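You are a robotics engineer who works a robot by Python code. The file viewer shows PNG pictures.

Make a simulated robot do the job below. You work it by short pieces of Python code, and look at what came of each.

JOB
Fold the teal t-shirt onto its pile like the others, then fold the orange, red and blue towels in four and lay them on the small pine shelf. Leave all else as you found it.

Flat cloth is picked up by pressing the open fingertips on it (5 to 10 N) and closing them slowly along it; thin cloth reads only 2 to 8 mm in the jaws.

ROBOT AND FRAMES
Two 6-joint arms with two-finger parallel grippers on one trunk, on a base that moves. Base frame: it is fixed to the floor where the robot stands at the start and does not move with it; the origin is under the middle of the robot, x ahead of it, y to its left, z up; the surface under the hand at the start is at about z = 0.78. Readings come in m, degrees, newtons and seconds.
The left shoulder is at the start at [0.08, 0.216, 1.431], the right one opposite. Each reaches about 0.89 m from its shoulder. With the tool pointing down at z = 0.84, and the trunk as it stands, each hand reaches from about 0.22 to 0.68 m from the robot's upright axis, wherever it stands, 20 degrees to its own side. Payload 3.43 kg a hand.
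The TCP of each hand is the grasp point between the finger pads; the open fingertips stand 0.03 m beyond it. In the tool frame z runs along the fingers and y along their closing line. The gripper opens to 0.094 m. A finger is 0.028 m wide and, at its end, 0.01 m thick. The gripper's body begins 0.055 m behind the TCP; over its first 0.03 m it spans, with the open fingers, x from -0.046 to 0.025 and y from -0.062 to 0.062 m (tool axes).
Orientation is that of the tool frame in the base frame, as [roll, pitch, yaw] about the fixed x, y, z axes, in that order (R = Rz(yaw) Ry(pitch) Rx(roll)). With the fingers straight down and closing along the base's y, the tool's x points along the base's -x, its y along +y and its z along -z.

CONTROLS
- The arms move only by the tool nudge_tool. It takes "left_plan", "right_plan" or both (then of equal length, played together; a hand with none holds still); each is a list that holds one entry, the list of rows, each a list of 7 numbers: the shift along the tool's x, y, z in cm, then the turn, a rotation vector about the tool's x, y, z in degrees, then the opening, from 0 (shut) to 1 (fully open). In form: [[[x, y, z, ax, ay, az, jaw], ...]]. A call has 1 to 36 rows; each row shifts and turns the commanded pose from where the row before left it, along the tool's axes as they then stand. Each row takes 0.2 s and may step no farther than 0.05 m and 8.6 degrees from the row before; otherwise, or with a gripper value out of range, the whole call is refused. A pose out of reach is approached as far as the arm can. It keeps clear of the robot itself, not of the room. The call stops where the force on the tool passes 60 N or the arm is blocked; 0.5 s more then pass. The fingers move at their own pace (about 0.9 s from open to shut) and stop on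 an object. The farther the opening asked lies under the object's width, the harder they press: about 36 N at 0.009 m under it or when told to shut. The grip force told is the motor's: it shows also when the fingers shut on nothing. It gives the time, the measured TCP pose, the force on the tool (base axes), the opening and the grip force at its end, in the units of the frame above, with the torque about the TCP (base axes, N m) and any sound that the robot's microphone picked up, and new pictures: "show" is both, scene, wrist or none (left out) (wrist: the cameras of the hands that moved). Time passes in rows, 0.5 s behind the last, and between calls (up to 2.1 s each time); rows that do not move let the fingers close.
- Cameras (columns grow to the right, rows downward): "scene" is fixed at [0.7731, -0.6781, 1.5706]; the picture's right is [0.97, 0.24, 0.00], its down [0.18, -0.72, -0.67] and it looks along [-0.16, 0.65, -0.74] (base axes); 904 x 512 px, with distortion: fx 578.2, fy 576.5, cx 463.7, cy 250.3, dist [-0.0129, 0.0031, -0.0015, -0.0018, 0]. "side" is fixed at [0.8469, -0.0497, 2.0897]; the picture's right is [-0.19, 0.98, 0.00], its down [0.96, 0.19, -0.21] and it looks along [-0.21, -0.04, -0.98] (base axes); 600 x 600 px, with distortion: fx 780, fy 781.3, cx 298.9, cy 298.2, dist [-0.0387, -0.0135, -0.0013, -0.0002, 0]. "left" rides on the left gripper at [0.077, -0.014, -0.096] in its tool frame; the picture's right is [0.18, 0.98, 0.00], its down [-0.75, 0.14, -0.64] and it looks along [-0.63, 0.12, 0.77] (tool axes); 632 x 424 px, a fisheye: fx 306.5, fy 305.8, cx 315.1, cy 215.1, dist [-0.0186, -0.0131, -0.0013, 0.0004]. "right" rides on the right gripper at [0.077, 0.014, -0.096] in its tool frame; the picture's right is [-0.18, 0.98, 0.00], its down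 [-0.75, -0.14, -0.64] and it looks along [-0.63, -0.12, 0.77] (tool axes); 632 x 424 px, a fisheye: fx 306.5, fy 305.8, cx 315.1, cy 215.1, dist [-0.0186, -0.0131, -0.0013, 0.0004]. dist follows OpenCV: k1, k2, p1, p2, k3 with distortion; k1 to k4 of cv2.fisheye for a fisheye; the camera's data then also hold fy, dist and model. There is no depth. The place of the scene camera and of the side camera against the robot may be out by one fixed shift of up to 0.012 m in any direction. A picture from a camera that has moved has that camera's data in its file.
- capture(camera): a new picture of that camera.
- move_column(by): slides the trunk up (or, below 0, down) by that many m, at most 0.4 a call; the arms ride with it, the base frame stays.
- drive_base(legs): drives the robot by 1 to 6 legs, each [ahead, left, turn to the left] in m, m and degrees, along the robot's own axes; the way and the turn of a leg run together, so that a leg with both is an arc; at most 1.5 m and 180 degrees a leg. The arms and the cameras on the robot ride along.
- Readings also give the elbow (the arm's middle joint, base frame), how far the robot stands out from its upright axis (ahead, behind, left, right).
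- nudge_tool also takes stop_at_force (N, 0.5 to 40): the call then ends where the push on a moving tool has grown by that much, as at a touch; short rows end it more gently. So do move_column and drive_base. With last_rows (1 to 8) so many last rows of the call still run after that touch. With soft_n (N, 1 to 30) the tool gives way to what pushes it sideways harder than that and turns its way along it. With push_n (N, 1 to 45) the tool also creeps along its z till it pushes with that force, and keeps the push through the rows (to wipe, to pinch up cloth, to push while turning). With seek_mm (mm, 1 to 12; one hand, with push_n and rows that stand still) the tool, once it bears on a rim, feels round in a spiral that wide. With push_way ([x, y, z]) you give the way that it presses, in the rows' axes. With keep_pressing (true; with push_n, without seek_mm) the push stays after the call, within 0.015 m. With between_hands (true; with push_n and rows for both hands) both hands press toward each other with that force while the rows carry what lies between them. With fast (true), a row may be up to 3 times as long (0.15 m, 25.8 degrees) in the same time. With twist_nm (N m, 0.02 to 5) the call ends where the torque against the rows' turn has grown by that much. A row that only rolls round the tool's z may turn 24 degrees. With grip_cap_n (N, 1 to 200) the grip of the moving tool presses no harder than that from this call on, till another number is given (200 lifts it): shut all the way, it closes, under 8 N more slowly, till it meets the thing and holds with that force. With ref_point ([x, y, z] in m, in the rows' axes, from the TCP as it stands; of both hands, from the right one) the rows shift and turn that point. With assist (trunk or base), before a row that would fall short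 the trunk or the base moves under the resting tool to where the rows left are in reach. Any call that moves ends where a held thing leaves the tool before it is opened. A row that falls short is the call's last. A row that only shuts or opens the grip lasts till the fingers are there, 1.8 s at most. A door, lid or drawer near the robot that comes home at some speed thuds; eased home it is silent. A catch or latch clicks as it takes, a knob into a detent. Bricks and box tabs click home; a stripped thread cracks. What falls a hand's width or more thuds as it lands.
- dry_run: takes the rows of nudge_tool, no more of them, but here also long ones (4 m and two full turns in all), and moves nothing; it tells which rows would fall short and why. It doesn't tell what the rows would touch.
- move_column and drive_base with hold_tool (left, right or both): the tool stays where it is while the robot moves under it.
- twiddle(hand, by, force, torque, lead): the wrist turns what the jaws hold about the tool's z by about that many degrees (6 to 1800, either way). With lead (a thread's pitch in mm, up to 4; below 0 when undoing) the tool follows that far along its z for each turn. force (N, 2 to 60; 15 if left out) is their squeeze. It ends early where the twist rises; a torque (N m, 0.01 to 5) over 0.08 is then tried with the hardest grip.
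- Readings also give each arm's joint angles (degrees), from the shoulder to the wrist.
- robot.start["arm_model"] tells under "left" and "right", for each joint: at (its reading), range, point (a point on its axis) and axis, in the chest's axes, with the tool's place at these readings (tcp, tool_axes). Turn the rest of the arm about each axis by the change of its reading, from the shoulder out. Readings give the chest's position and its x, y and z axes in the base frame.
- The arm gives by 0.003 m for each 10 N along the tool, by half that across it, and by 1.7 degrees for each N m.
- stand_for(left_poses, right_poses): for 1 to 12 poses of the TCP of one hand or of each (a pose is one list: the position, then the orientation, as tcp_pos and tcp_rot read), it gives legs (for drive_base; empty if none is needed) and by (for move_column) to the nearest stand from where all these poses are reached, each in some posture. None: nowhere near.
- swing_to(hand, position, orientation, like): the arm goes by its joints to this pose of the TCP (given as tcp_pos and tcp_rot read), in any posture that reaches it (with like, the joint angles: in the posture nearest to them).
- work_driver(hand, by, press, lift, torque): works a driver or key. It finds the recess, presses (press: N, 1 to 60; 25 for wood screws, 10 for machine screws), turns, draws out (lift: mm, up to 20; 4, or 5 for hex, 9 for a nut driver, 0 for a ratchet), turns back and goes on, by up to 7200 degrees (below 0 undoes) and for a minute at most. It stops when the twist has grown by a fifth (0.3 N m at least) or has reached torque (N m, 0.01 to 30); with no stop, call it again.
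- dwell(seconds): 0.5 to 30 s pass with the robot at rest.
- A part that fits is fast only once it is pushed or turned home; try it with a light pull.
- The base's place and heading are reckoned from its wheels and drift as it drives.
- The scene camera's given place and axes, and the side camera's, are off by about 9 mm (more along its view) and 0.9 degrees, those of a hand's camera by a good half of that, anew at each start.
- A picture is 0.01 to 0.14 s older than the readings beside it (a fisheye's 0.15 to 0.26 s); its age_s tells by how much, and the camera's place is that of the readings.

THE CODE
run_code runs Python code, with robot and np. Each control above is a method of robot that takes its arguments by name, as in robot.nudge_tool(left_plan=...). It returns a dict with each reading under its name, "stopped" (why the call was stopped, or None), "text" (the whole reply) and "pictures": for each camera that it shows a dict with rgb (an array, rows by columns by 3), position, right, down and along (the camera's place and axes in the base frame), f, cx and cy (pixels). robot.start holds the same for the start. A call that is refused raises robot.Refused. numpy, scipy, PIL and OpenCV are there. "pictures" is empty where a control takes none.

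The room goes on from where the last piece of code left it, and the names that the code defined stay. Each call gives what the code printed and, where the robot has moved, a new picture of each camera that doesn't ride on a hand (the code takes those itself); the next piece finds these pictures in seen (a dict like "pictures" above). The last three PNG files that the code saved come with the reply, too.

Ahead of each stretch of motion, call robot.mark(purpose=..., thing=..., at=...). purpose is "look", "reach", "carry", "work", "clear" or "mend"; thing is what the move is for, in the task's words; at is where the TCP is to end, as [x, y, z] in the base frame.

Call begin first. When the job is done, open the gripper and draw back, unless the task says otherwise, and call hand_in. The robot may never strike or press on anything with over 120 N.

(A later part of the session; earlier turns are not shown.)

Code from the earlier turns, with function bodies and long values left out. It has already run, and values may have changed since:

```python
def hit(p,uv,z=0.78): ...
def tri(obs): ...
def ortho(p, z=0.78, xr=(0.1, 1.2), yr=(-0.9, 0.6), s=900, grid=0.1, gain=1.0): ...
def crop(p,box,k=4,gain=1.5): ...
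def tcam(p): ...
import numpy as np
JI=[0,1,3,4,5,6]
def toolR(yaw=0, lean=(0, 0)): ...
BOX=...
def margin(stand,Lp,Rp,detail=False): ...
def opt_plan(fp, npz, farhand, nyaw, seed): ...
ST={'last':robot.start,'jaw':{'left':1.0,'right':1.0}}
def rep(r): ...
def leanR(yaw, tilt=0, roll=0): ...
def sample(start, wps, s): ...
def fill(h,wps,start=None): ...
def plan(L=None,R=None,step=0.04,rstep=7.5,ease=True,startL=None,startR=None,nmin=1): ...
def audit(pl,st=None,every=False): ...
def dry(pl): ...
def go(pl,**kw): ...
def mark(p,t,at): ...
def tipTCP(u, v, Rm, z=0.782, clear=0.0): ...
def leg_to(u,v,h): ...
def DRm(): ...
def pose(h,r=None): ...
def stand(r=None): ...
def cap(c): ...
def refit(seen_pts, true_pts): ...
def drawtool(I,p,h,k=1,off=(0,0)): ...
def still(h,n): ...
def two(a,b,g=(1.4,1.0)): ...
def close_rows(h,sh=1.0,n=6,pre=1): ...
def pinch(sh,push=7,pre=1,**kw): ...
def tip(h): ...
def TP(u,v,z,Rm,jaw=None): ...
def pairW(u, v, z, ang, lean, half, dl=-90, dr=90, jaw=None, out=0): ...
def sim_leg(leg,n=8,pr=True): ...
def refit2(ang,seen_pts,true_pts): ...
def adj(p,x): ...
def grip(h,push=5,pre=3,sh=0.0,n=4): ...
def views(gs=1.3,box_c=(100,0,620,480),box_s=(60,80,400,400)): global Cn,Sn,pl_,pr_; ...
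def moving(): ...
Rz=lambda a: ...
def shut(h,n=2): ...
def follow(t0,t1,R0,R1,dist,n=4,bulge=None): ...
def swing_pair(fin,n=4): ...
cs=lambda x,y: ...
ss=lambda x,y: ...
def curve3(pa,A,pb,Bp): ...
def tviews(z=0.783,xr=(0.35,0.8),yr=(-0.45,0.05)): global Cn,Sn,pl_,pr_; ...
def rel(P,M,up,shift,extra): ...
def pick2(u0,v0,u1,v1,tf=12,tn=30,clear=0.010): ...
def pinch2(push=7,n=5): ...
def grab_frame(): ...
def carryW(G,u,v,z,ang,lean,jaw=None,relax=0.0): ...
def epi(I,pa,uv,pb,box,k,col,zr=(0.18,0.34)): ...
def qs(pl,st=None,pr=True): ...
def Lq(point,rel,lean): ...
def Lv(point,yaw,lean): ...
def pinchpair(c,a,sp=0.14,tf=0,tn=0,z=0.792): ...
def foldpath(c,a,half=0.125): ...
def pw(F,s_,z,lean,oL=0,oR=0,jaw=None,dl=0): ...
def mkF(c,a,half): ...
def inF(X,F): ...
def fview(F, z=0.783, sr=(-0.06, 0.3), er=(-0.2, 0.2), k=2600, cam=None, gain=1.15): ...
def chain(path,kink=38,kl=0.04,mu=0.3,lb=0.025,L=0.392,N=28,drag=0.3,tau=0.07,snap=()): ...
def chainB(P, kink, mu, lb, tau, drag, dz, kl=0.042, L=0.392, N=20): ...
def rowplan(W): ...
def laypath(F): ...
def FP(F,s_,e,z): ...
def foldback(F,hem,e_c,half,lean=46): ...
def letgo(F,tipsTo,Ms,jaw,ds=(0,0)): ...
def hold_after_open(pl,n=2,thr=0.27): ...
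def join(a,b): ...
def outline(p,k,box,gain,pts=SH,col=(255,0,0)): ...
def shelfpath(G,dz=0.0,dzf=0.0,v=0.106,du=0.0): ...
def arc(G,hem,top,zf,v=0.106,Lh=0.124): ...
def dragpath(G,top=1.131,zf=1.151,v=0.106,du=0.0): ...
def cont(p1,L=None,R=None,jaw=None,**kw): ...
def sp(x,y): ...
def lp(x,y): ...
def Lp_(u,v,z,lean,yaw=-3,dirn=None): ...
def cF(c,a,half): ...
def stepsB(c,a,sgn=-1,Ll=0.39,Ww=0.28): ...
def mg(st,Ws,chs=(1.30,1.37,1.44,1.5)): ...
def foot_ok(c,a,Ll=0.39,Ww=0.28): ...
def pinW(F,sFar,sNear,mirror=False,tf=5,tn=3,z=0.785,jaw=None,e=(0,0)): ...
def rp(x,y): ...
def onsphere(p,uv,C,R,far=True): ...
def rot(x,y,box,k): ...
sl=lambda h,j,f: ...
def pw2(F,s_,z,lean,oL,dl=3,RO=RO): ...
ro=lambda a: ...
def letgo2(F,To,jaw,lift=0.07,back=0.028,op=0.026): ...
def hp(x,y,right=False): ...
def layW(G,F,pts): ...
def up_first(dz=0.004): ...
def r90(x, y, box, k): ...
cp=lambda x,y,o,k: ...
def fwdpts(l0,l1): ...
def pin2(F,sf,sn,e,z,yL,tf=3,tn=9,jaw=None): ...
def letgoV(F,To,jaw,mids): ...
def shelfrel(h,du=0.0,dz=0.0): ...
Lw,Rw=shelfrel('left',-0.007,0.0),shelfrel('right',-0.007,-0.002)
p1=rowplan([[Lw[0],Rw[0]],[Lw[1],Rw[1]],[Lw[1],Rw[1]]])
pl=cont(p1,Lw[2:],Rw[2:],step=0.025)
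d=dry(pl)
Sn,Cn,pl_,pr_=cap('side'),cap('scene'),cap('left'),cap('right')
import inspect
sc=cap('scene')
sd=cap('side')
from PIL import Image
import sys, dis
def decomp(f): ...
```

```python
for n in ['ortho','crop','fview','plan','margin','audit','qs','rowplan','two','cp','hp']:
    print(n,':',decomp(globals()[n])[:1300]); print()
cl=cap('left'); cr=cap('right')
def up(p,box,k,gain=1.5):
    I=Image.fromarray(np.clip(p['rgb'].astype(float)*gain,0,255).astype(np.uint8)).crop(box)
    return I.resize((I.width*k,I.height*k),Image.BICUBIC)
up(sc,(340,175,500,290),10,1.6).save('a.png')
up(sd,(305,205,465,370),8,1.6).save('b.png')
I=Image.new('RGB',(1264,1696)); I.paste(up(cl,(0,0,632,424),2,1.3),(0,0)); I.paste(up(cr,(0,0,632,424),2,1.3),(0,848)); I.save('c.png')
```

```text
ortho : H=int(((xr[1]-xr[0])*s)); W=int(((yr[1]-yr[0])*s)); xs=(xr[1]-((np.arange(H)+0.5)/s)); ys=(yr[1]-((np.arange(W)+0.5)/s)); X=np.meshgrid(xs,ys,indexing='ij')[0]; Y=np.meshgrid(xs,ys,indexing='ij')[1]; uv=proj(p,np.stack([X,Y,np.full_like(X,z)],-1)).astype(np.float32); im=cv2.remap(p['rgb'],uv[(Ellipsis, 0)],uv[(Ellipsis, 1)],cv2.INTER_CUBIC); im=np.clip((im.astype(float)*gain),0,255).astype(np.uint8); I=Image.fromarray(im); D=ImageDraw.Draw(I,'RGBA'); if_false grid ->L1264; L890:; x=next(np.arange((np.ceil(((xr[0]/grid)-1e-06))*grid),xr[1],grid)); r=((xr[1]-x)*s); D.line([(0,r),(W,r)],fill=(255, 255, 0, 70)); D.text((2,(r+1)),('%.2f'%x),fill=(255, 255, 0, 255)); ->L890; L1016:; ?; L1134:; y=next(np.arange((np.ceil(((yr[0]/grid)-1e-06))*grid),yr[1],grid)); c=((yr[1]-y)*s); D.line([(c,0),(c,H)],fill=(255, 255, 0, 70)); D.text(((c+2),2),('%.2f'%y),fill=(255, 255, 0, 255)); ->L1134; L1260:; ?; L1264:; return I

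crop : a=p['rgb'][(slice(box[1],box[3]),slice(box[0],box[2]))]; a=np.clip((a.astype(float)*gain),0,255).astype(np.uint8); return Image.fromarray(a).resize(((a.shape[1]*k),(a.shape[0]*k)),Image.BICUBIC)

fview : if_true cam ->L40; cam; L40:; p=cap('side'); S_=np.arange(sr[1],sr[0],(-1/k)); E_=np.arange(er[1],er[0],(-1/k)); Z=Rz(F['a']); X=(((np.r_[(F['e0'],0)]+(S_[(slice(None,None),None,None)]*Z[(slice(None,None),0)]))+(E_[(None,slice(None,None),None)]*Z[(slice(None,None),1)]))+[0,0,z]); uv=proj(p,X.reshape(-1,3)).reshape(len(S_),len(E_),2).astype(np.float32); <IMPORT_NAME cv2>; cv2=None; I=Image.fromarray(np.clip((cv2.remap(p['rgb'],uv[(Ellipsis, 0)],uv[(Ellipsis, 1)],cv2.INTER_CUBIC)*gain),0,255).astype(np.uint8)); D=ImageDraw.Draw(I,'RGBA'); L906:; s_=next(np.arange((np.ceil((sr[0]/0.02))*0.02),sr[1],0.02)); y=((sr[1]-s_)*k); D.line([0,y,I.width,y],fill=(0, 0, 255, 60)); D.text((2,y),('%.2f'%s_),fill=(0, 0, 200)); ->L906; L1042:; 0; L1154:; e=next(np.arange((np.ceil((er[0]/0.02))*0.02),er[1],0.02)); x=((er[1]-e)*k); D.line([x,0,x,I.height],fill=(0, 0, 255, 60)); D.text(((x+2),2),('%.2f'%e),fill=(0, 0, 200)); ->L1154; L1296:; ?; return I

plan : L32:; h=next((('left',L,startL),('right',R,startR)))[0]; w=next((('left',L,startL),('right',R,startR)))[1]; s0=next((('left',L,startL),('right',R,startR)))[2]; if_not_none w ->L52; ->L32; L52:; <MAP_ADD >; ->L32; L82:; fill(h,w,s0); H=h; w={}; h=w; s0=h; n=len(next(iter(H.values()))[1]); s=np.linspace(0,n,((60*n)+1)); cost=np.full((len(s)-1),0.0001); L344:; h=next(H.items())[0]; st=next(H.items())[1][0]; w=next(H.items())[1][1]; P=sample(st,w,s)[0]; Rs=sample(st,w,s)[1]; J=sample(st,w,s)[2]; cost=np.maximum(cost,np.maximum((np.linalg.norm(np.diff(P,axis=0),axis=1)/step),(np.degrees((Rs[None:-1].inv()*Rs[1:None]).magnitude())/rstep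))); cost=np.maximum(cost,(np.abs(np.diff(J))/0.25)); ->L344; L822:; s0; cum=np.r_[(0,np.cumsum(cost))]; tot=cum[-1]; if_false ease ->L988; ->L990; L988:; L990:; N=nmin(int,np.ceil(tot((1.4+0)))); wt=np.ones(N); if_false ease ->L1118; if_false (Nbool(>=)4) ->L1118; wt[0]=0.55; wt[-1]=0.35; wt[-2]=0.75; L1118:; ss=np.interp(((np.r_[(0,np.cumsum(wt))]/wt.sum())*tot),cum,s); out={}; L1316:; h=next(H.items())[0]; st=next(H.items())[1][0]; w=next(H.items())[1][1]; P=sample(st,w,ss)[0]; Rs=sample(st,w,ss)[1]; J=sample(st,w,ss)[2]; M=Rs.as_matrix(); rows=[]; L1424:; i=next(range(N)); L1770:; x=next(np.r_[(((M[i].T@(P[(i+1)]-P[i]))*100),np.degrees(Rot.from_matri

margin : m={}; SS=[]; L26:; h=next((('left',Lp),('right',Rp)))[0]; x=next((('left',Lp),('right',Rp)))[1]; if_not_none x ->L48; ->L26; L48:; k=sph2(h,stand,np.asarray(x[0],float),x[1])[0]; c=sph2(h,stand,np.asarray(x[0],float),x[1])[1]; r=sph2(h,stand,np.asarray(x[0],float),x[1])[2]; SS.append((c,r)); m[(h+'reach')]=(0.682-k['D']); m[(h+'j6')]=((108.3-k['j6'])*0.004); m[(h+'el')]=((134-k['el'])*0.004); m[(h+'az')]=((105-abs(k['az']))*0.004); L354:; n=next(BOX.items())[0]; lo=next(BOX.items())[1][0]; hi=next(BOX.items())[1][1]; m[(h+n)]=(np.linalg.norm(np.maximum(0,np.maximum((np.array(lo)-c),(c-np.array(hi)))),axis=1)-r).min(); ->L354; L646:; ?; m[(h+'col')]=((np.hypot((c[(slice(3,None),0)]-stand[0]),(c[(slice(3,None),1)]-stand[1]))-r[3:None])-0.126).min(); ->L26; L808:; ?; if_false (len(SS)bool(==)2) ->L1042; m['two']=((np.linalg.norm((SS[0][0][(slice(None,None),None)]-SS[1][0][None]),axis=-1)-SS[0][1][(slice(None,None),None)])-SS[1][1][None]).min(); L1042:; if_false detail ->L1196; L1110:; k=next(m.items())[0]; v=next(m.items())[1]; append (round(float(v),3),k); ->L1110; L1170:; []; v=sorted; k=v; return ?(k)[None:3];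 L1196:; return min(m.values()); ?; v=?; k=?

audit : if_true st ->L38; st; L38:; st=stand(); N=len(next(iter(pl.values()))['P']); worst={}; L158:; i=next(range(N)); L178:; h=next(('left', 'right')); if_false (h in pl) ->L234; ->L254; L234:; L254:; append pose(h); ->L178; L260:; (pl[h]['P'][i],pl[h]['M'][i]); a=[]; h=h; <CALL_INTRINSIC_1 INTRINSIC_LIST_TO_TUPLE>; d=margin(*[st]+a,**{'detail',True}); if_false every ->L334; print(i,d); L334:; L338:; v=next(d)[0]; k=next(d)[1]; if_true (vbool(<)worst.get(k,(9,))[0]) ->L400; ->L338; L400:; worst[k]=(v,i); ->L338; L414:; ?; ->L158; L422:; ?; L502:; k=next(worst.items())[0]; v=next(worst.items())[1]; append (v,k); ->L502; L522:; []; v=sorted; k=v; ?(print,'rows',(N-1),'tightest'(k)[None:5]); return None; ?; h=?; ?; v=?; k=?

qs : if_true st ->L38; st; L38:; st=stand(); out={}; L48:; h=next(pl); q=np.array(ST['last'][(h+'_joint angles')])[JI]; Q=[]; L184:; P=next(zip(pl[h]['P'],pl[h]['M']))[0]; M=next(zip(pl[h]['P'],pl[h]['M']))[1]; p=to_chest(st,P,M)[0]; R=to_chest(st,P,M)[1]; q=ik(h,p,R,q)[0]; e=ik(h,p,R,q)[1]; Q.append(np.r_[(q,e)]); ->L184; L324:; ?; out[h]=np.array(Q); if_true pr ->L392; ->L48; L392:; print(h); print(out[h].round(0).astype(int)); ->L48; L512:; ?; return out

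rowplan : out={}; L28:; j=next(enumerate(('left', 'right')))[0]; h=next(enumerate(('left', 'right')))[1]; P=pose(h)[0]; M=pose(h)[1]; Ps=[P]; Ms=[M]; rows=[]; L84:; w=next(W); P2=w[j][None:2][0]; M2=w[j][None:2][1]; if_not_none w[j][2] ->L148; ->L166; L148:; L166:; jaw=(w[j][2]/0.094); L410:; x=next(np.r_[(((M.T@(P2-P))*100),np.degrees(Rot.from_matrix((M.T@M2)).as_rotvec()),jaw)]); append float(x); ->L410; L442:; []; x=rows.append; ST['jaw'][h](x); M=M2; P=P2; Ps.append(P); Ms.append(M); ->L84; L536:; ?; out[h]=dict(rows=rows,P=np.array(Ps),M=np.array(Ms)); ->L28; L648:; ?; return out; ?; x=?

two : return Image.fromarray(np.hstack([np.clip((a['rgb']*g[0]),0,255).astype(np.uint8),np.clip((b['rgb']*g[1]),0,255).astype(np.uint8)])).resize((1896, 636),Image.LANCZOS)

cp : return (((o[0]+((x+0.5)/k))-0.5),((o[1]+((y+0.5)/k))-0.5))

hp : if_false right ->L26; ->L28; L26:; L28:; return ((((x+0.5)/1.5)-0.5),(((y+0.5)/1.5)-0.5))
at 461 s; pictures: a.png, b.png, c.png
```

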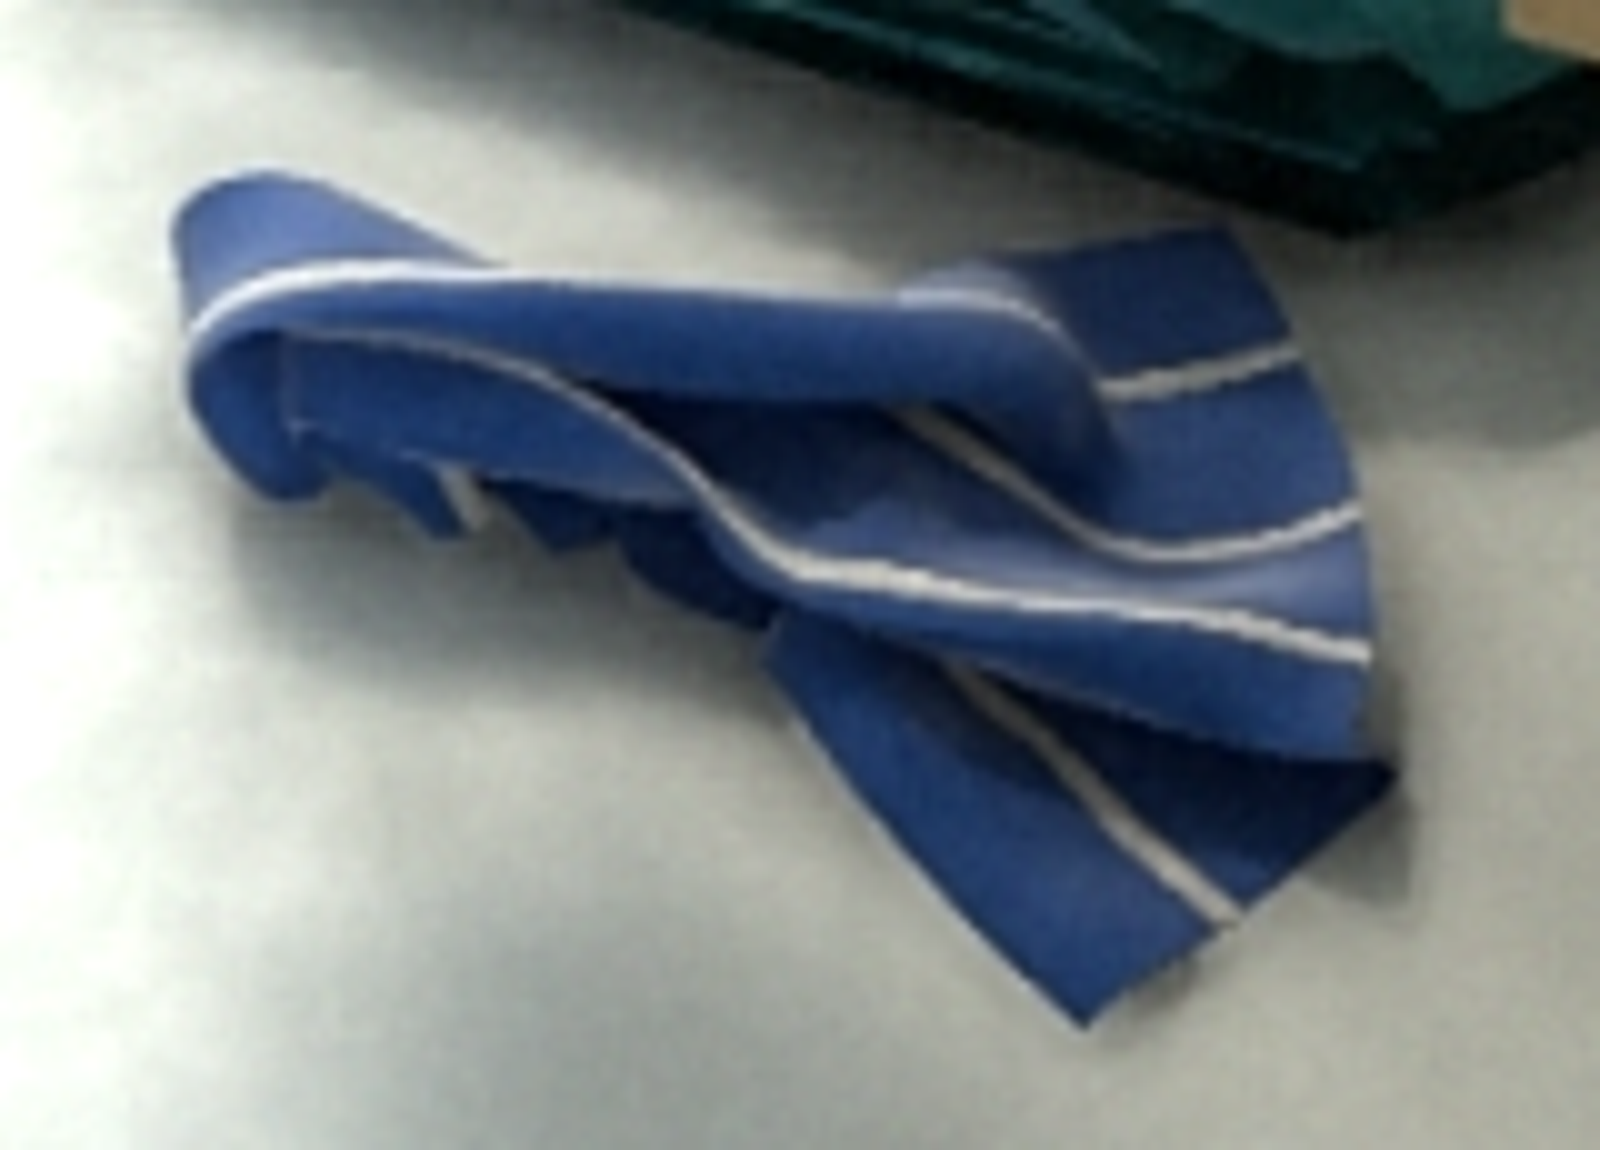

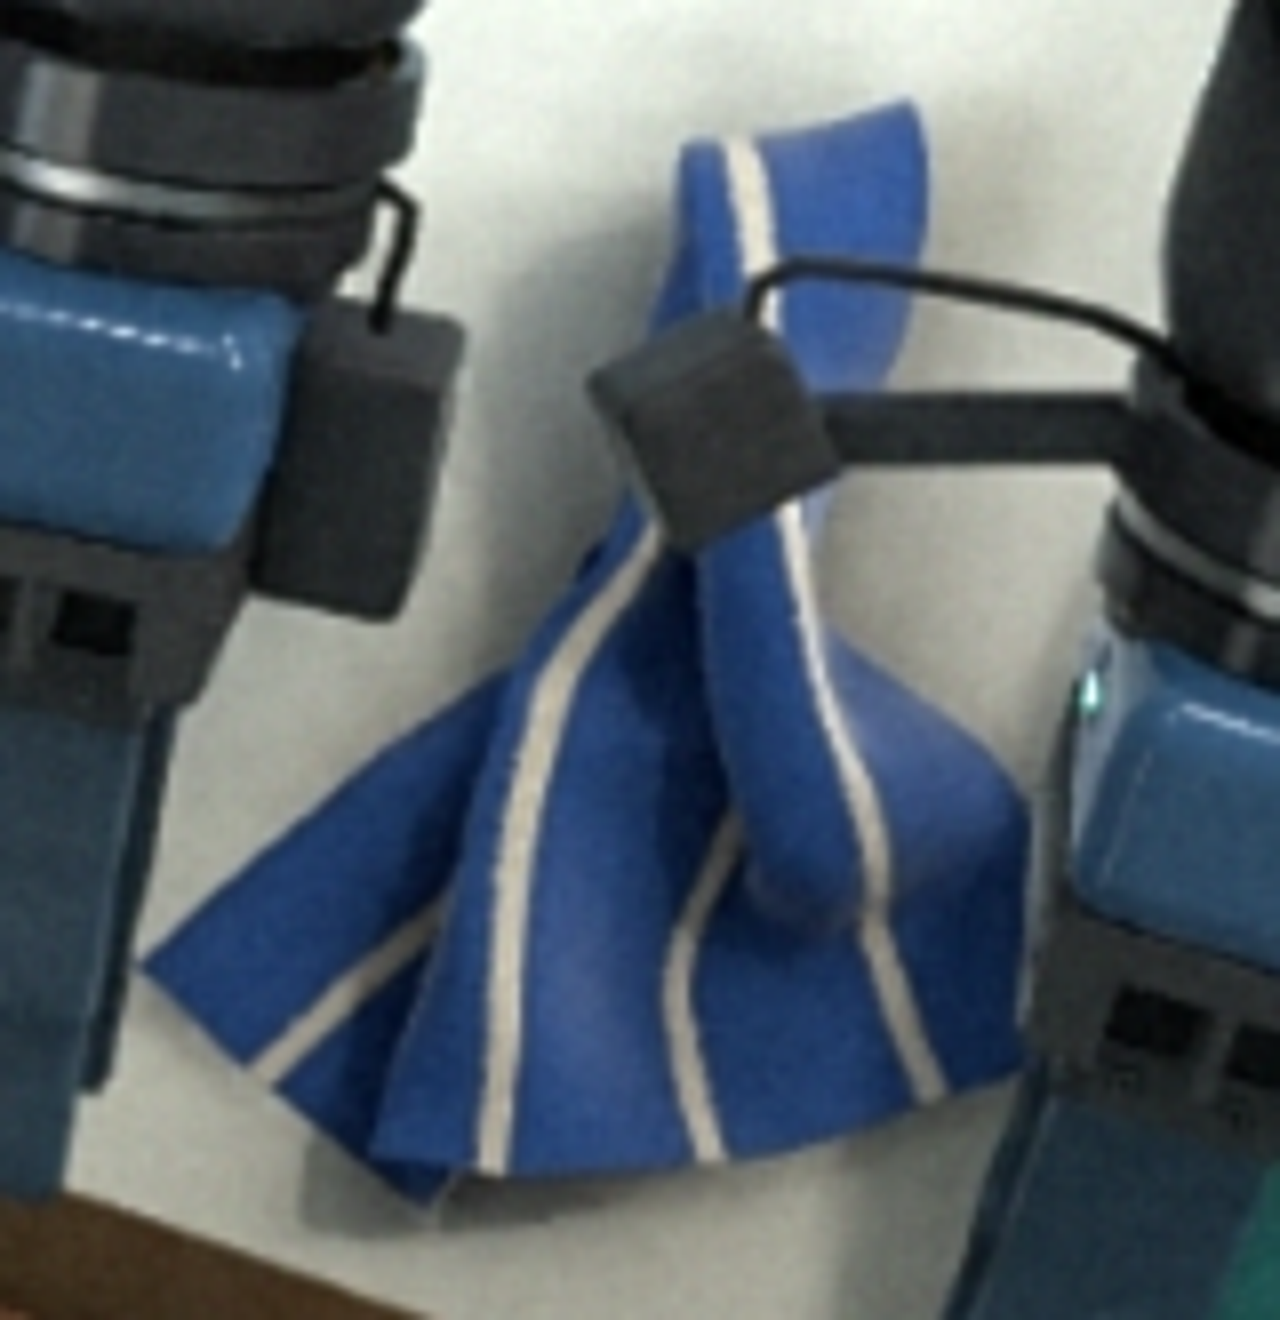

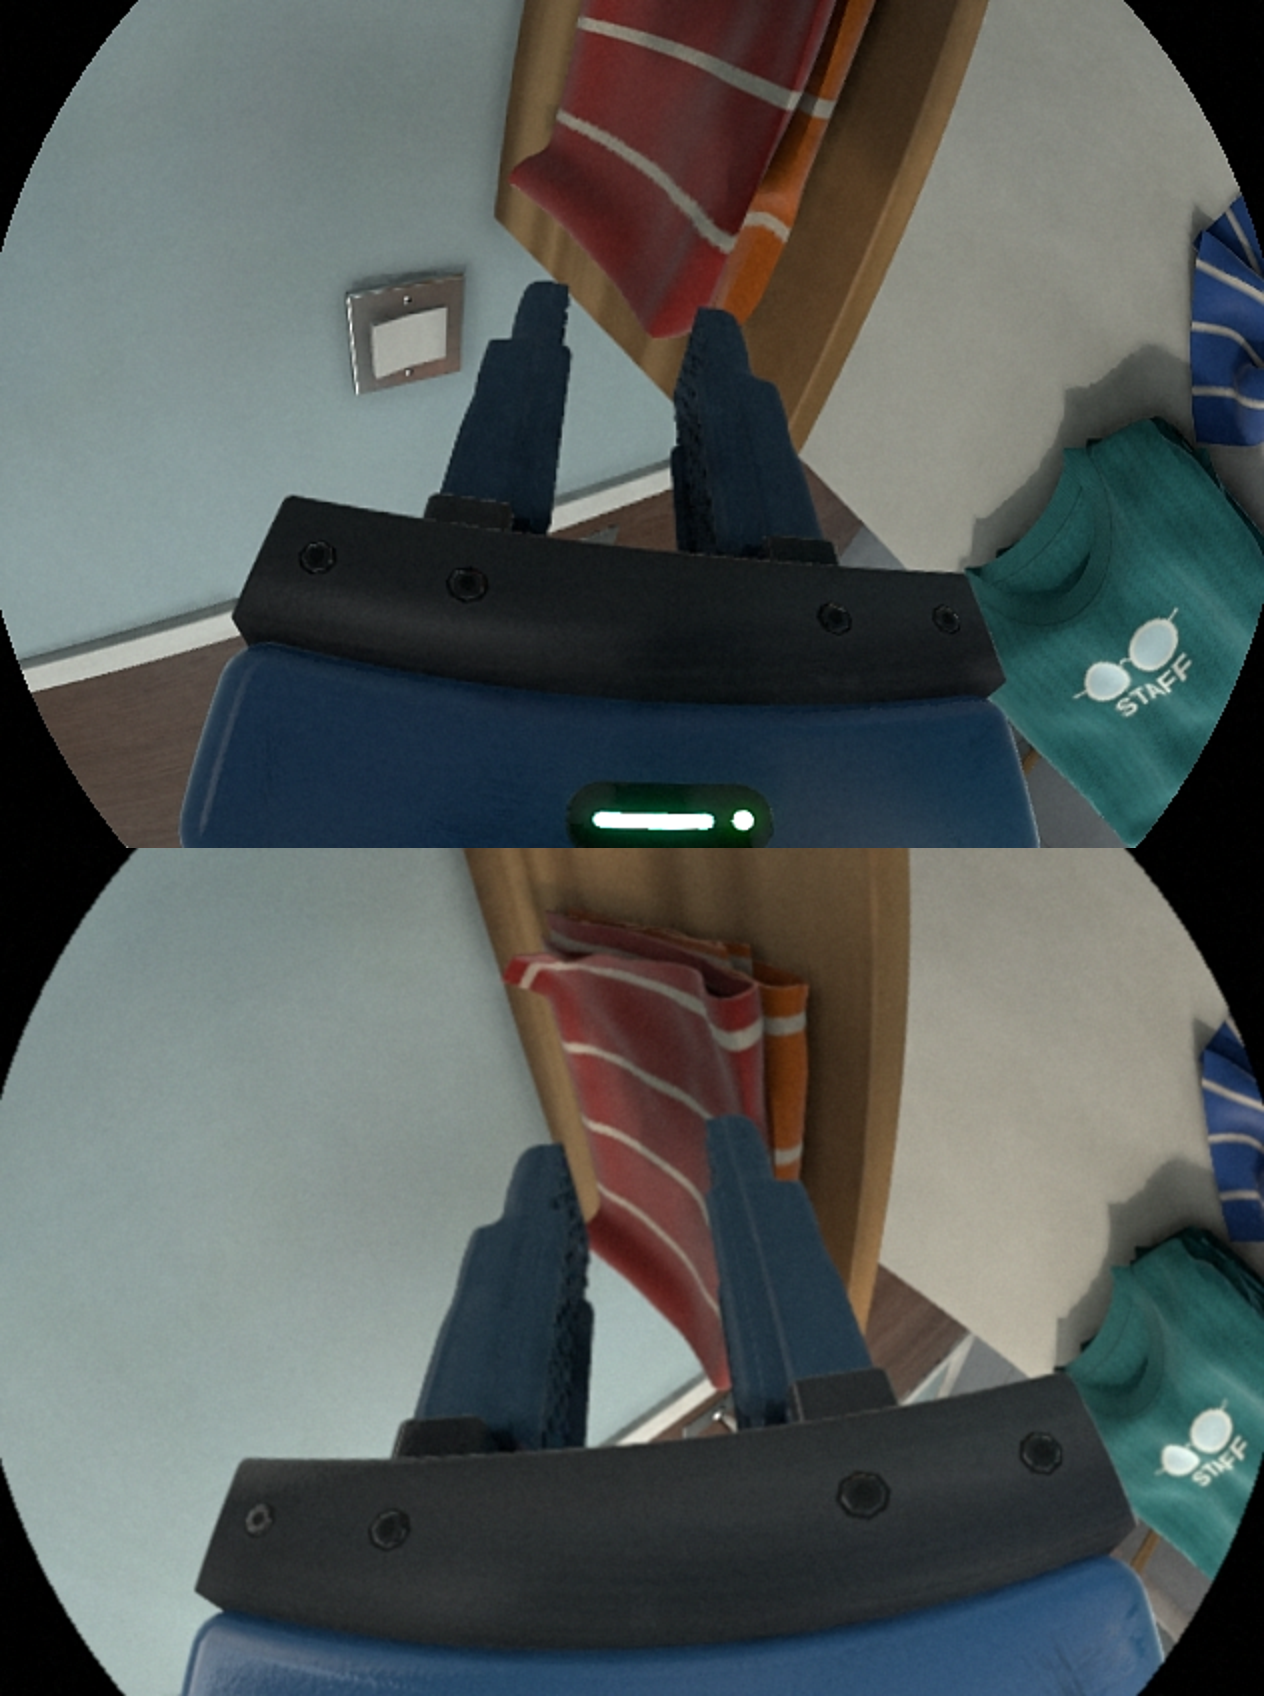

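```python
def A_(x,y): return (340+(x+.5)/10-.5,175+(y+.5)/10-.5)
def B_(x,y): return (305+(x+.5)/8-.5,205+(y+.5)/8-.5)
pts={'cR':(A_(1085,1030),B_(138,968)),'s4':(A_(1232,920),B_(260,1078)),'pl2':(A_(1398,770),B_(428,1205)),'pl1':(A_(1355,755),B_(372,1158)),'s3':(A_(1370,655),B_(490,1172)),'s2':(A_(1360,512),B_(712,1160)),'s1':(A_(1300,352),B_(935,1095))}
print(decomp(tri))
X={}
for k,(a,b) in pts.items():
    t=tri([(sc,a),(sd,b)]); X[k]=np.array(t[0] if isinstance(t,tuple) else t); print(k,t)
X['cL']=hit(sc,A_(1228,228),0.783); print(X['cL'])
ks=list(X)
for a,b in zip(ks,ks[1:]): print(a,b,np.linalg.norm(X[a]-X[b]).round(3))
for nm,a in {'u1':A_(445,540),'u2':A_(552,552),'st':A_(475,525),'fold':A_(300,498),'r':A_(770,625),'k':A_(762,660)}.items(): print(nm,hit(sc,a,0.783).round(3))
o1=ortho(sd,0.785,(0.33,0.68),(-0.03,0.30),2800,0.05,1.5); o2=ortho(sc,0.785,(0.33,0.68),(-0.03,0.30),2800,0.05,1.6)
I=Image.new('RGB',(o1.width*2,o1.height)); I.paste(o1,(0,0)); I.paste(o2,(o1.width,0)); I.save('a.png')
```

```text
A=np.zeros((3, 3)); b=np.zeros(3); L90:; p=next(obs)[0]; uv=next(obs)[1]; v=ray(p,uv); M=(np.eye(3)-np.outer(v,v)); A=(A+=M); b=(b+=(M@np.asarray(p['position']))); ->L90; L278:; ?; X=np.linalg.solve(A,b); L360:; p=next(obs)[0]; uv=next(obs)[1]; append float(np.linalg.norm(np.cross((X-np.asarray(p['position'])),ray(p,uv)))); ->L360; L562:; []; uv=X; p=uv; return (?,p); ?; uv=?; p=?
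cR (array([0.60483479, 0.0354593 , 0.78057066]), [0.0009208863548785667, 0.0009270138922961771])
s4 (array([0.61862078, 0.06782788, 0.78159443]), [0.0008125008621342119, 0.0008193059544623187])
pl2 (array([0.63273743, 0.11022214, 0.78416165]), [0.0006211843853589883, 0.0006298774523649951])
pl1 (array([0.6301624 , 0.09558673, 0.80202277]), [0.0007363823681667398, 0.0007436032653687061])
s3 (array([0.62383631, 0.11958914, 0.80131709]), [0.0013327597954619754, 0.0013368758140064113])
s2 (array([0.60380636, 0.16321219, 0.78902378]), [0.0009357557626181289, 0.0009422610870428961])
s1 (array([0.57407231, 0.20383254, 0.78316952]), [0.00034600506040044314, 0.00036535546771310386])
[0.54712448 0.23100388 0.783     ]
cR s4 0.035
s4 pl2 0.045
pl2 pl1 0.023
pl1 s3 0.025
s3 s2 0.05
s2 s1 0.051
s1 cL 0.038
u1 [0.447 0.094 0.783]
u2 [0.466 0.1   0.783]
st [0.45  0.1   0.783]
fold [0.416 0.093 0.783]
r [0.512 0.099 0.783]
k [0.515 0.09  0.783]
at 461 s; pictures: a.png
```

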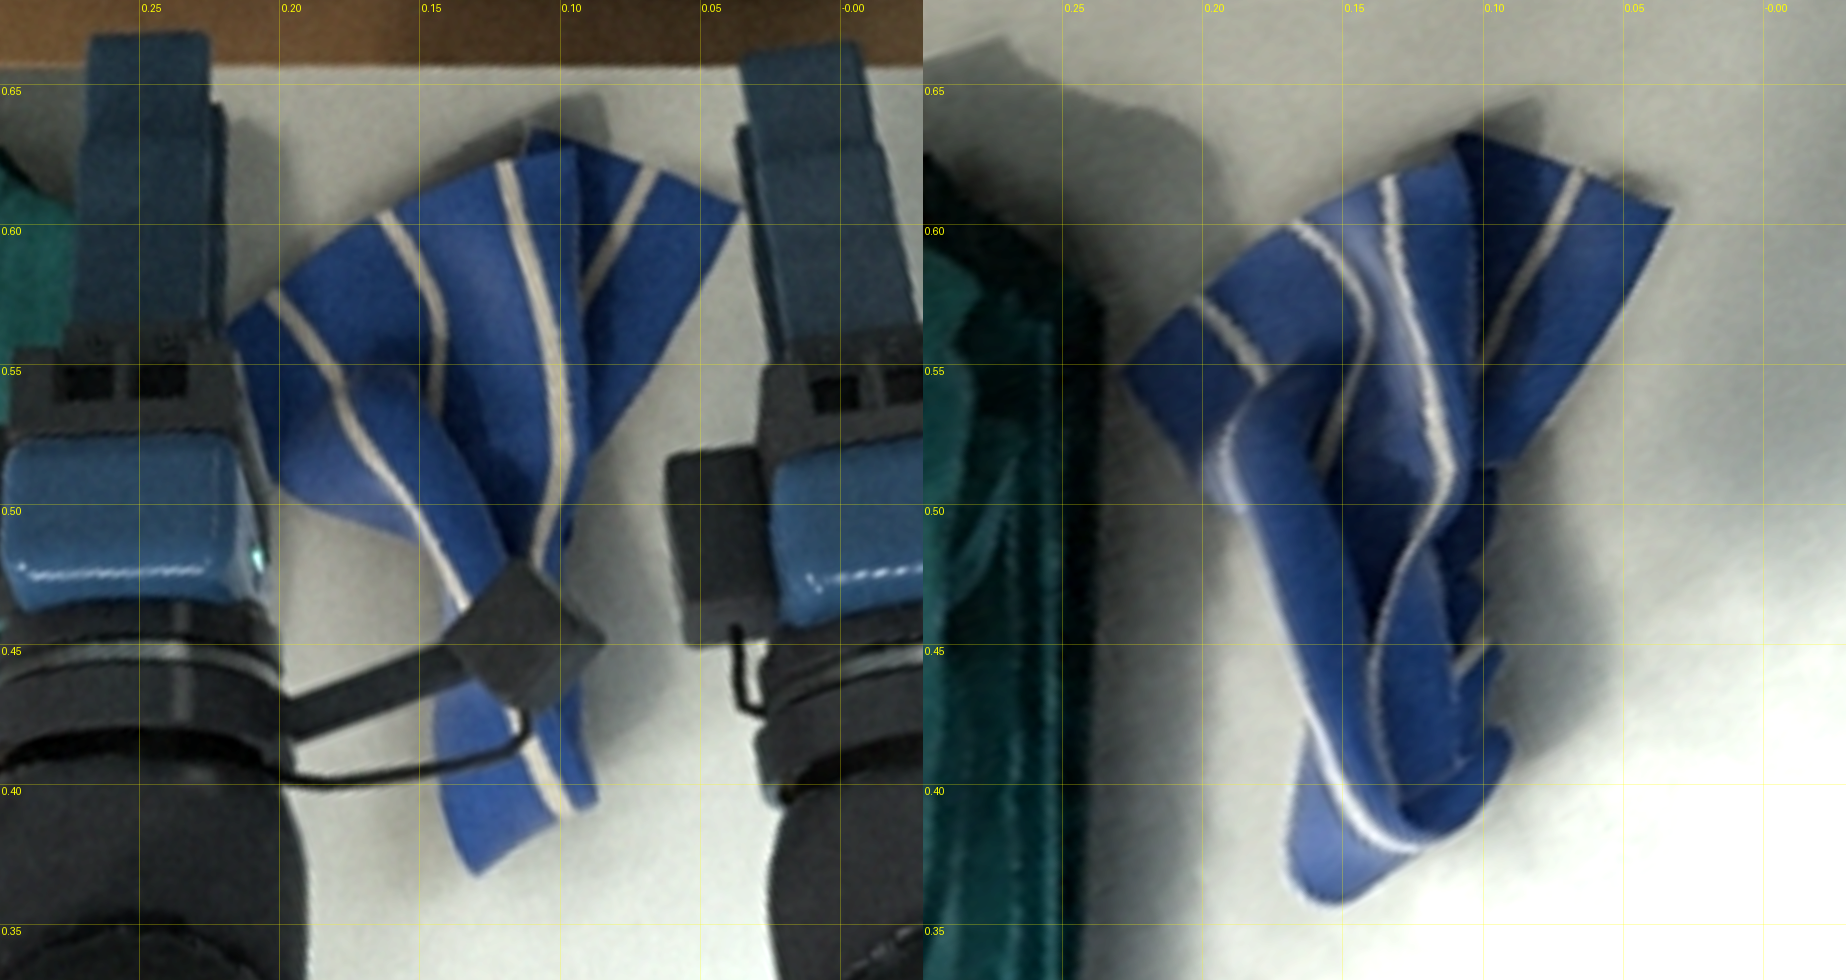

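```python
am=robot.start['arm_model']
for h in ('left','right'):
    print(h,[ (j.get('range')) for j in (am[h]['joints'] if 'joints' in am[h] else [])] or am[h].keys())
    print(np.round(ST['last'][h+'_joint angles'],0))
print(BOX, JI)
s0=stand(); print(s0)
def st_(z): return (s0[0],s0[1],s0[2],z)
def W2(F,s_,z,lean,half=None,oL=0,oR=0,jaw=None,e=0):
    h=half or F['half']; Z=Rz(F['a'])
    return [TP(*FP(F,s_,e+h,z),Z@toolR(90,(lean,-oL)),jaw),TP(*FP(F,s_,e-h,z),Z@toolR(90,(lean,oR)),jaw)]
PL=TP(0.547,0.205,0.782,toolR(128)); PR=TP(0.598,0.055,0.782,toolR(65))
for ch in (1.503,1.45,1.42,1.40,1.37,1.34):
    print('chest',ch,'pinch',margin(st_(ch),PL,PR,True))
    for a in (0,10):
        F=cF((0.40,0.015),a,0.122)
        print('  a',a,'hang',[margin(st_(ch),*W2(F,s_,1.21,l),True)[0] for s_,l in ((-0.05,0),(-0.05,20),(0,20),(0.03,20),(0.03,40))])
        print('     far',margin(st_(ch),*W2(F,0.28,0.93,15),True)[0],'end',margin(st_(ch),*W2(F,0.028,0.80,40),True)[0],'pin2',margin(st_(ch),*pin2(F,0.18,0.026,(0,0),0.787,0,3,9),True)[0])
```

```text
left dict_keys(['at', 'range', 'point', 'axis', 'slides', 'tcp', 'tool_axes'])
[-15.  22.   0. 104. -16. -72. 105.]
right dict_keys(['at', 'range', 'point', 'axis', 'slides', 'tcp', 'tool_axes'])
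[-18.  23.   0. 102.  -6. -69. -79.]
{'shelf': ((0.7, -0.06, 1.108), (0.98, 0.275, 1.135)), 'sill': ((0.914, -1.2, 0.99), (1.1, -0.1, 1.022)), 'wall': ((0.975, -1.5, 0), (1.2, 1.5, 2.5)), 'table': ((0.238, -0.675, 0.74), (0.96, 0.548, 0.78))} [0, 1, 3, 4, 5, 6]
(np.float64(0.002710217558494747), np.float64(0.07639659141837706), np.float64(0.06298554676244482), np.float64(1.503))
chest 1.503 pinch [(-0.053, 'rightreach'), (0.004, 'leftreach'), (0.021, 'two')]
  a 0 hang [(-0.178, 'rightj6'), (-0.105, 'rightj6'), (-0.094, 'rightj6'), (-0.086, 'rightj6'), (-0.03, 'rightel')]
     far (0.025, 'leftreach') end (0.041, 'leftcol') pin2 (-0.055, 'leftreach')
  a 10 hang [(-0.171, 'rightj6'), (-0.116, 'leftj6'), (-0.101, 'leftj6'), (-0.092, 'leftj6'), (-0.017, 'rightel')]
     far (0.01, 'rightshelf') end (0.03, 'leftcol') pin2 (-0.043, 'leftreach')
chest 1.45 pinch [(-0.019, 'rightreach'), (0.021, 'two'), (0.041, 'leftreach')]
  a 0 hang [(-0.226, 'rightj6'), (-0.173, 'rightj6'), (-0.148, 'rightj6'), (-0.134, 'rightj6'), (-0.046, 'rightel')]
     far (0.026, 'leftshelf') end (0.041, 'leftcol') pin2 (-0.022, 'leftreach')
  a 10 hang [(-0.215, 'rightj6'), (-0.162, 'leftj6'), (-0.144, 'leftj6'), (-0.133, 'leftj6'), (-0.054, 'leftj6')]
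     far (0.01, 'rightshelf') end (0.031, 'leftcol') pin2 (-0.009, 'leftreach')
chest 1.42 pinch [(-0.0, 'rightreach'), (0.021, 'two'), (0.061, 'leftreach')]
  a 0 hang [(-0.251, 'rightj6'), (-0.209, 'rightj6'), (-0.177, 'rightj6'), (-0.16, 'rightj6'), (-0.075, 'rightj6')]
     far (0.026, 'leftshelf') end (0.041, 'leftcol') pin2 (-0.004, 'leftreach')
  a 10 hang [(-0.239, 'rightj6'), (-0.195, 'rightj6'), (-0.166, 'leftj6'), (-0.155, 'leftj6'), (-0.076, 'leftj6')]
     far (0.01, 'rightshelf') end (0.032, 'leftcol') pin2 (0.009, 'leftreach')
chest 1.4 pinch [(0.011, 'rightreach'), (0.021, 'two'), (0.071, 'leftcol')]
  a 0 hang [(-0.266, 'rightj6'), (-0.231, 'rightj6'), (-0.195, 'rightj6'), (-0.176, 'rightj6'), (-0.099, 'rightj6')]
     far (0.026, 'leftshelf') end (0.041, 'leftcol') pin2 (0.007, 'leftreach')
  a 10 hang [(-0.253, 'rightj6'), (-0.215, 'rightj6'), (-0.181, 'rightj6'), (-0.168, 'leftj6'), (-0.09, 'leftj6')]
     far (0.01, 'rightshelf') end (0.032, 'leftcol') pin2 (0.013, 'two')
chest 1.37 pinch [(0.021, 'two'), (0.028, 'rightreach'), (0.07, 'leftcol')]
  a 0 hang [(-0.286, 'rightj6'), (-0.259, 'rightj6'), (-0.219, 'rightj6'), (-0.198, 'rightj6'), (-0.133, 'rightj6')]
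     far (0.026, 'leftshelf') end (0.041, 'leftcol') pin2 (0.001, 'two')
  a 10 hang [(-0.272, 'rightj6'), (-0.242, 'rightj6'), (-0.204, 'rightj6'), (-0.185, 'leftj6'), (-0.118, 'rightj6')]
     far (0.01, 'rightshelf') end (0.032, 'leftcol') pin2 (0.013, 'two')
chest 1.34 pinch [(0.021, 'two'), (0.044, 'rightreach'), (0.068, 'leftj6')]
  a 0 hang [(-0.276, 'leftj6'), (-0.273, 'rightj6'), (-0.24, 'rightj6'), (-0.217, 'rightj6'), (-0.162, 'rightj6')]
     far (0.026, 'leftshelf') end (0.041, 'leftcol') pin2 (-0.004, 'two')
  a 10 hang [(-0.284, 'leftj6'), (-0.264, 'rightj6'), (-0.224, 'rightj6'), (-0.202, 'rightj6'), (-0.146, 'rightj6')]
     far (0.01, 'rightshelf') end (0.032, 'leftcol') pin2 (0.012, 'two')
at 461 s; pictures: none, as the robot has not moved
```

```python
print(np.round(am['left']['range'],0).tolist()); print(np.round(am['right']['range'],0).tolist())
def env(st,F,us,zs):
    print('stand',np.round(st,3))
    print('      '+' '.join('%9.2f'%u for u in us))
    for z in zs:
        row=[]
        for u in us:
            ok=[l for l in range(-20,91,5) if margin(st,*W2(F,u,z,l))>0.005]
            row.append('%4d..%-3d'%(min(ok),max(ok)) if ok else '    -    ')
        print('%.2f  '%z+' '.join(row))
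F=cF((0.0,0.03),0,0.122)
for ch in (1.40,1.503):
    env(st_(ch),F,np.arange(0.34,0.72,0.04),(1.22,1.17,1.12,1.07,1.02,0.97,0.92,0.86,0.80))
```

```text
[[-107.0, 107.0], [-66.0, 124.0], [0.0, 0.0], [2.0, 147.0], [-164.0, 164.0], [-115.0, 115.0], [-172.0, 172.0]]
[[-107.0, 107.0], [-66.0, 124.0], [0.0, 0.0], [2.0, 147.0], [-164.0, 164.0], [-115.0, 115.0], [-172.0, 172.0]]
stand [0.003 0.076 0.063 1.4  ]
           0.34      0.38      0.42      0.46      0.50      0.54      0.58      0.62      0.66      0.70
1.22      -         -         -         -         -       85..90    50..90    45..90    40..90    35..90 
1.17      -         -         -         -       85..90    45..90    45..90    40..90    35..90    25..90 
1.12      -         -       85..90    80..90    40..90    40..90    35..90    30..90    25..90    20..90 
1.07      -         -       70..90    35..90    30..90    30..90    25..90    25..90    15..90    -5..90 
1.02      -       60..65    25..90    25..90    25..90    20..90    20..90    15..90    20..90    40..90 
0.97    20..45    20..65    15..90    15..90    15..90    10..90     5..90     0..90    15..90    35..90 
0.92    10..45    10..65     5..90     5..90     5..90     0..90    -5..90    -5..90     5..90    15..90 
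0.86    -5..45    -5..65    -5..90    -5..90   -10..90   -20..90   -15..90    -5..90     5..90    15..90 
0.80   -20..45   -20..60   -20..60   -20..60   -20..60   -20..60   -10..60     0..60    10..60    20..60 
stand [0.003 0.076 0.063 1.503]
           0.34      0.38      0.42      0.46      0.50      0.54      0.58      0.62      0.66      0.70
1.22      -         -       85..90    80..90    40..90    35..90    35..90    30..90    25..90    15..90 
1.17      -         -       70..90    35..90    30..90    30..90    25..90    20..90    15..90    -5..90 
1.12      -       60..65    25..90    25..90    25..90    20..90    15..90    10..90     0..90    -5..90 
1.07    15..45    15..65    15..90    15..90    15..90    10..90     5..90     0..90    -5..90     0..90 
1.02     5..45     5..65     5..90     5..90     5..90     0..90   -10..90     0..90    20..90    40..90 
0.97    -5..45    -5..65    -5..90    -5..90   -10..90   -20..90   -20..90   -10..90    15..90    35..90 
0.92   -15..45   -15..65   -15..90   -20..90   -20..90   -20..90   -10..90    -5..90     5..85    15..75 
0.86   -20..45   -20..65   -20..90   -20..90   -20..85   -10..85    -5..80     5..75    20..65    35..50 
0.80   -20..45   -20..60   -20..60   -15..60   -10..60     0..60    10..60    25..50      -         -
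at 461 s; pictures: none, as the robot has not moved
```

```python
for ch in (1.40,1.385,1.37):
  for a,vc in ((0,0.04),(8,0.03),(8,0.01),(12,0.02)):
    F=cF((0.52,vc),a,0.122); S=st_(ch)
    print(ch,a,vc,'hang',margin(S,*W2(F,0.14,1.215,52),True)[0],'mid',margin(S,*W2(F,0.0,1.07,42),True)[0],'back',margin(S,*W2(F,-0.20,0.89,30),True)[0],'end',margin(S,*W2(F,0.07,0.795,0),True)[0],'pin',margin(S,*pin2(F,0.072,-0.082,(0,0),0.787,0,3,9),True)[:2])
HL=TP(0.5505,0.2035,0.95,leanR(127,-6)); HR=TP(0.598,0.058,0.95,toolR(67))
print(HL[1].round(2))
WL=[TP(0.66,0.19,1.195,toolR(94,(50,0))),TP(0.595,0.20,1.09,toolR(110,(26,0))),(HL[0],HL[1],0.031)]
WR=[TP(0.66,0.04,1.195,toolR(90,(50,0))),TP(0.615,0.048,1.09,toolR(79,(26,0))),(HR[0],HR[1],0.034)]
pl=plan(WL,WR); audit(pl); d=dry(pl); print(d['text'][:400]); q=qs(pl,pr=False); print(q['left'][-1].round(0),q['right'][-1].round(0))
```

```text
1.4 0 0.04 hang (0.064, 'rightj6') mid (0.041, 'rightel') back (0.03, 'leftcol') end (0.04, 'leftreach') pin [(0.006, 'two'), (0.008, 'leftreach')]
1.4 8 0.03 hang (0.055, 'leftj6') mid (0.041, 'leftcol') back (0.003, 'leftcol') end (0.038, 'rightreach') pin [(0.008, 'leftreach'), (0.013, 'two')]
1.4 8 0.01 hang (0.055, 'leftj6') mid (0.039, 'leftcol') back (-0.005, 'leftcol') end (0.04, 'rightreach') pin [(0.0, 'leftreach'), (0.013, 'two')]
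1.4 12 0.02 hang (0.048, 'leftj6') mid (0.038, 'leftcol') back (-0.012, 'leftcol') end (0.032, 'rightreach') pin [(0.006, 'leftreach'), (0.013, 'two')]
1.385 0 0.04 hang (0.055, 'rightj6') mid (0.036, 'rightel') back (0.03, 'leftcol') end (0.049, 'leftreach') pin [(-0.0, 'two'), (0.017, 'leftreach')]
1.385 8 0.03 hang (0.046, 'leftj6') mid (0.041, 'leftcol') back (0.003, 'leftcol') end (0.047, 'rightreach') pin [(0.013, 'two'), (0.016, 'leftreach')]
1.385 8 0.01 hang (0.047, 'leftj6') mid (0.039, 'leftcol') back (-0.005, 'leftcol') end (0.048, 'rightreach') pin [(0.009, 'leftreach'), (0.013, 'two')]
1.385 12 0.02 hang (0.039, 'leftj6') mid (0.035, 'leftj6') back (-0.012, 'leftcol') end (0.041, 'rightreach') pin [(0.013, 'two'), (0.015, 'leftreach')]
1.37 0 0.04 hang (0.046, 'rightj6') mid (0.031, 'rightel') back (0.027, 'rightel') end (0.057, 'leftreach') pin [(-0.005, 'two'), (0.025, 'leftreach')]
1.37 8 0.03 hang (0.038, 'leftj6') mid (0.034, 'leftj6') back (0.002, 'leftcol') end (0.055, 'rightreach') pin [(0.012, 'two'), (0.025, 'leftreach')]
1.37 8 0.01 hang (0.039, 'leftj6') mid (0.032, 'leftj6') back (-0.005, 'leftcol') end (0.056, 'rightreach') pin [(0.013, 'two'), (0.017, 'leftreach')]
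1.37 12 0.02 hang (0.032, 'leftj6') mid (0.025, 'leftj6') back (-0.012, 'leftcol') end (0.049, 'rightreach') pin [(0.013, 'two'), (0.023, 'leftreach')]
[[ 0.6  -0.8   0.06]
 [-0.79 -0.6  -0.08]
 [ 0.1   0.   -0.99]]
rows 11 tightest [((0.003, 2), 'two'), ((0.04, 9), 'rightshelf'), ((0.045, 11), 'rightreach'), ((0.055, 2), 'rightcol'), ((0.063, 5), 'leftcol')]
DRY every row is in reach
every row is in reach
[ -9.  17.  83.   4. -95. 136.   0.] [-21.  34.  55.   0. -90. -46.   0.]
at 461 s; pictures: scene, side
```

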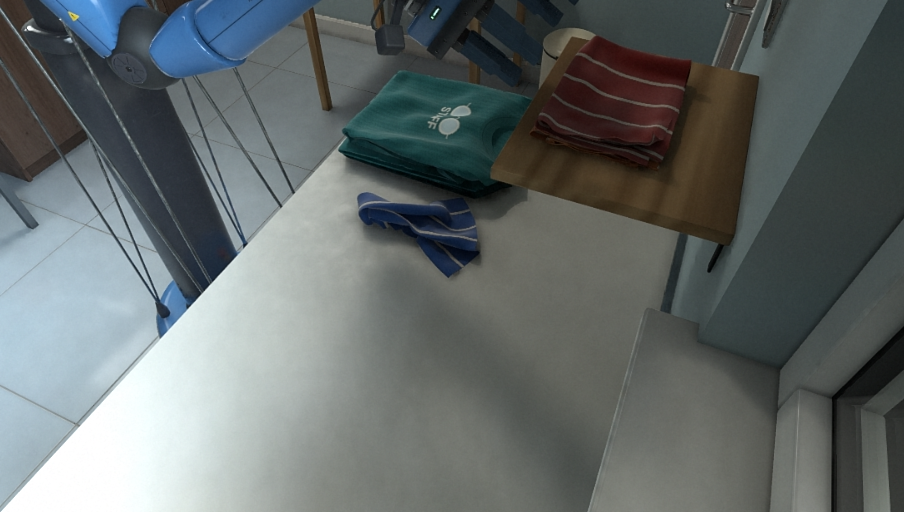

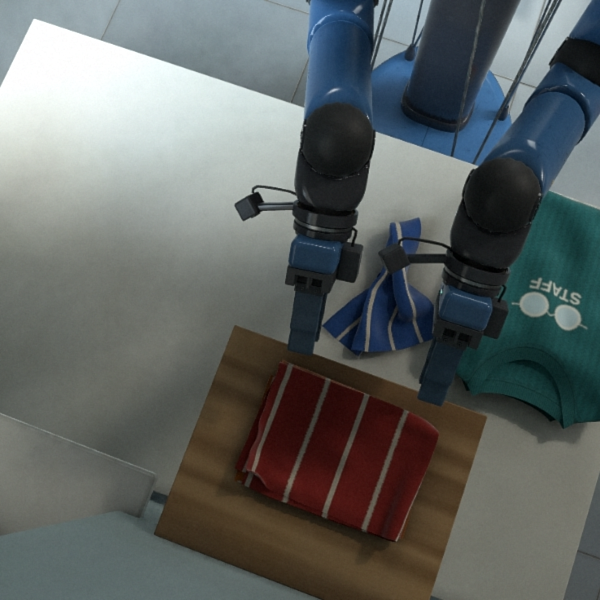

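```python
HL=TP(0.5505,0.2035,0.955,leanR(126,3)); HR=TP(0.598,0.058,0.955,leanR(67,4))
WL=[TP(0.66,0.197,1.195,toolR(94,(50,0))),TP(0.595,0.208,1.09,toolR(110,(26,0))),(HL[0],HL[1],0.031)]
WR=[TP(0.66,0.034,1.195,toolR(90,(50,0))),TP(0.615,0.042,1.09,toolR(79,(26,0))),(HR[0],HR[1],0.034)]
pl=plan(WL,WR); audit(pl); d=dry(pl)
if 'every row' in d['text']:
    mark('reach','blue towel',(0.575,0.13,0.87))
    r=go(pl)
    if not r['stopped']:
        cl0=cap('left'); cr0=cap('right')
        r=rep(robot.move_column(by=-0.11))
    cl=cap('left'); cr=cap('right'); sc=cap('scene'); sd=cap('side')
    print(tip('left'),tip('right'),stand())
    I=Image.new('RGB',(1264,1696)); I.paste(up(cl,(0,0,632,424),2,1.3),(0,0)); I.paste(up(cr,(0,0,632,424),2,1.3),(0,848)); I.save('c.png')
```

```text
rows 11 tightest [((0.013, 0), 'two'), ((0.042, 9), 'rightshelf'), ((0.053, 9), 'leftj6'), ((0.056, 2), 'rightcol'), ((0.064, 5), 'leftcol')]
DRY every row is in reach
t=464.0 stop=None stand=[0.003, 0.076, 0.063, 1.503]
  l uvz=[0.5535, 0.2026, 0.9848] yaw=126 lean=(-2,3) F=[-0.7, 0.6, -0.4] w=0.0301 g=0 q=[-12, 22, 0, 77, -2, -100, 137]
  r uvz=[0.5985, 0.0567, 0.9842] yaw=67 lean=(2,4) F=[0.7, 0.1, 0.2] w=0.0323 g=0 q=[-20, 32, 0, 60, 3, -89, -48]
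  left joints allow a turn about the tool's z of: [310.0, -30.0]
  right joints allow a turn about the tool's z of: [220.0, -120.0]
t=466.0 stop=None stand=[0.002, 0.076, 0.063, 1.394]
  l uvz=[0.5523, 0.2027, 0.8757] yaw=126 lean=(-2,3) F=[-0.2, -1.1, 1.0] w=0.0301 g=0 q=[-12, 21, 0, 77, -2, -101, 137]
  r uvz=[0.5987, 0.0564, 0.8752] yaw=67 lean=(2,4) F=[1.6, 2.1, 0.5] w=0.0323 g=0 q=[-20, 32, 0, 60, 3, -89, -48]
[0.55146518 0.20401786 0.84574152] [0.59962385 0.05842299 0.84528075] (np.float64(0.00201845769148216), np.float64(0.07628950133297822), np.float64(0.06298554676244482), np.float64(1.3935))
at 466 s; pictures: scene, side, c.png
```

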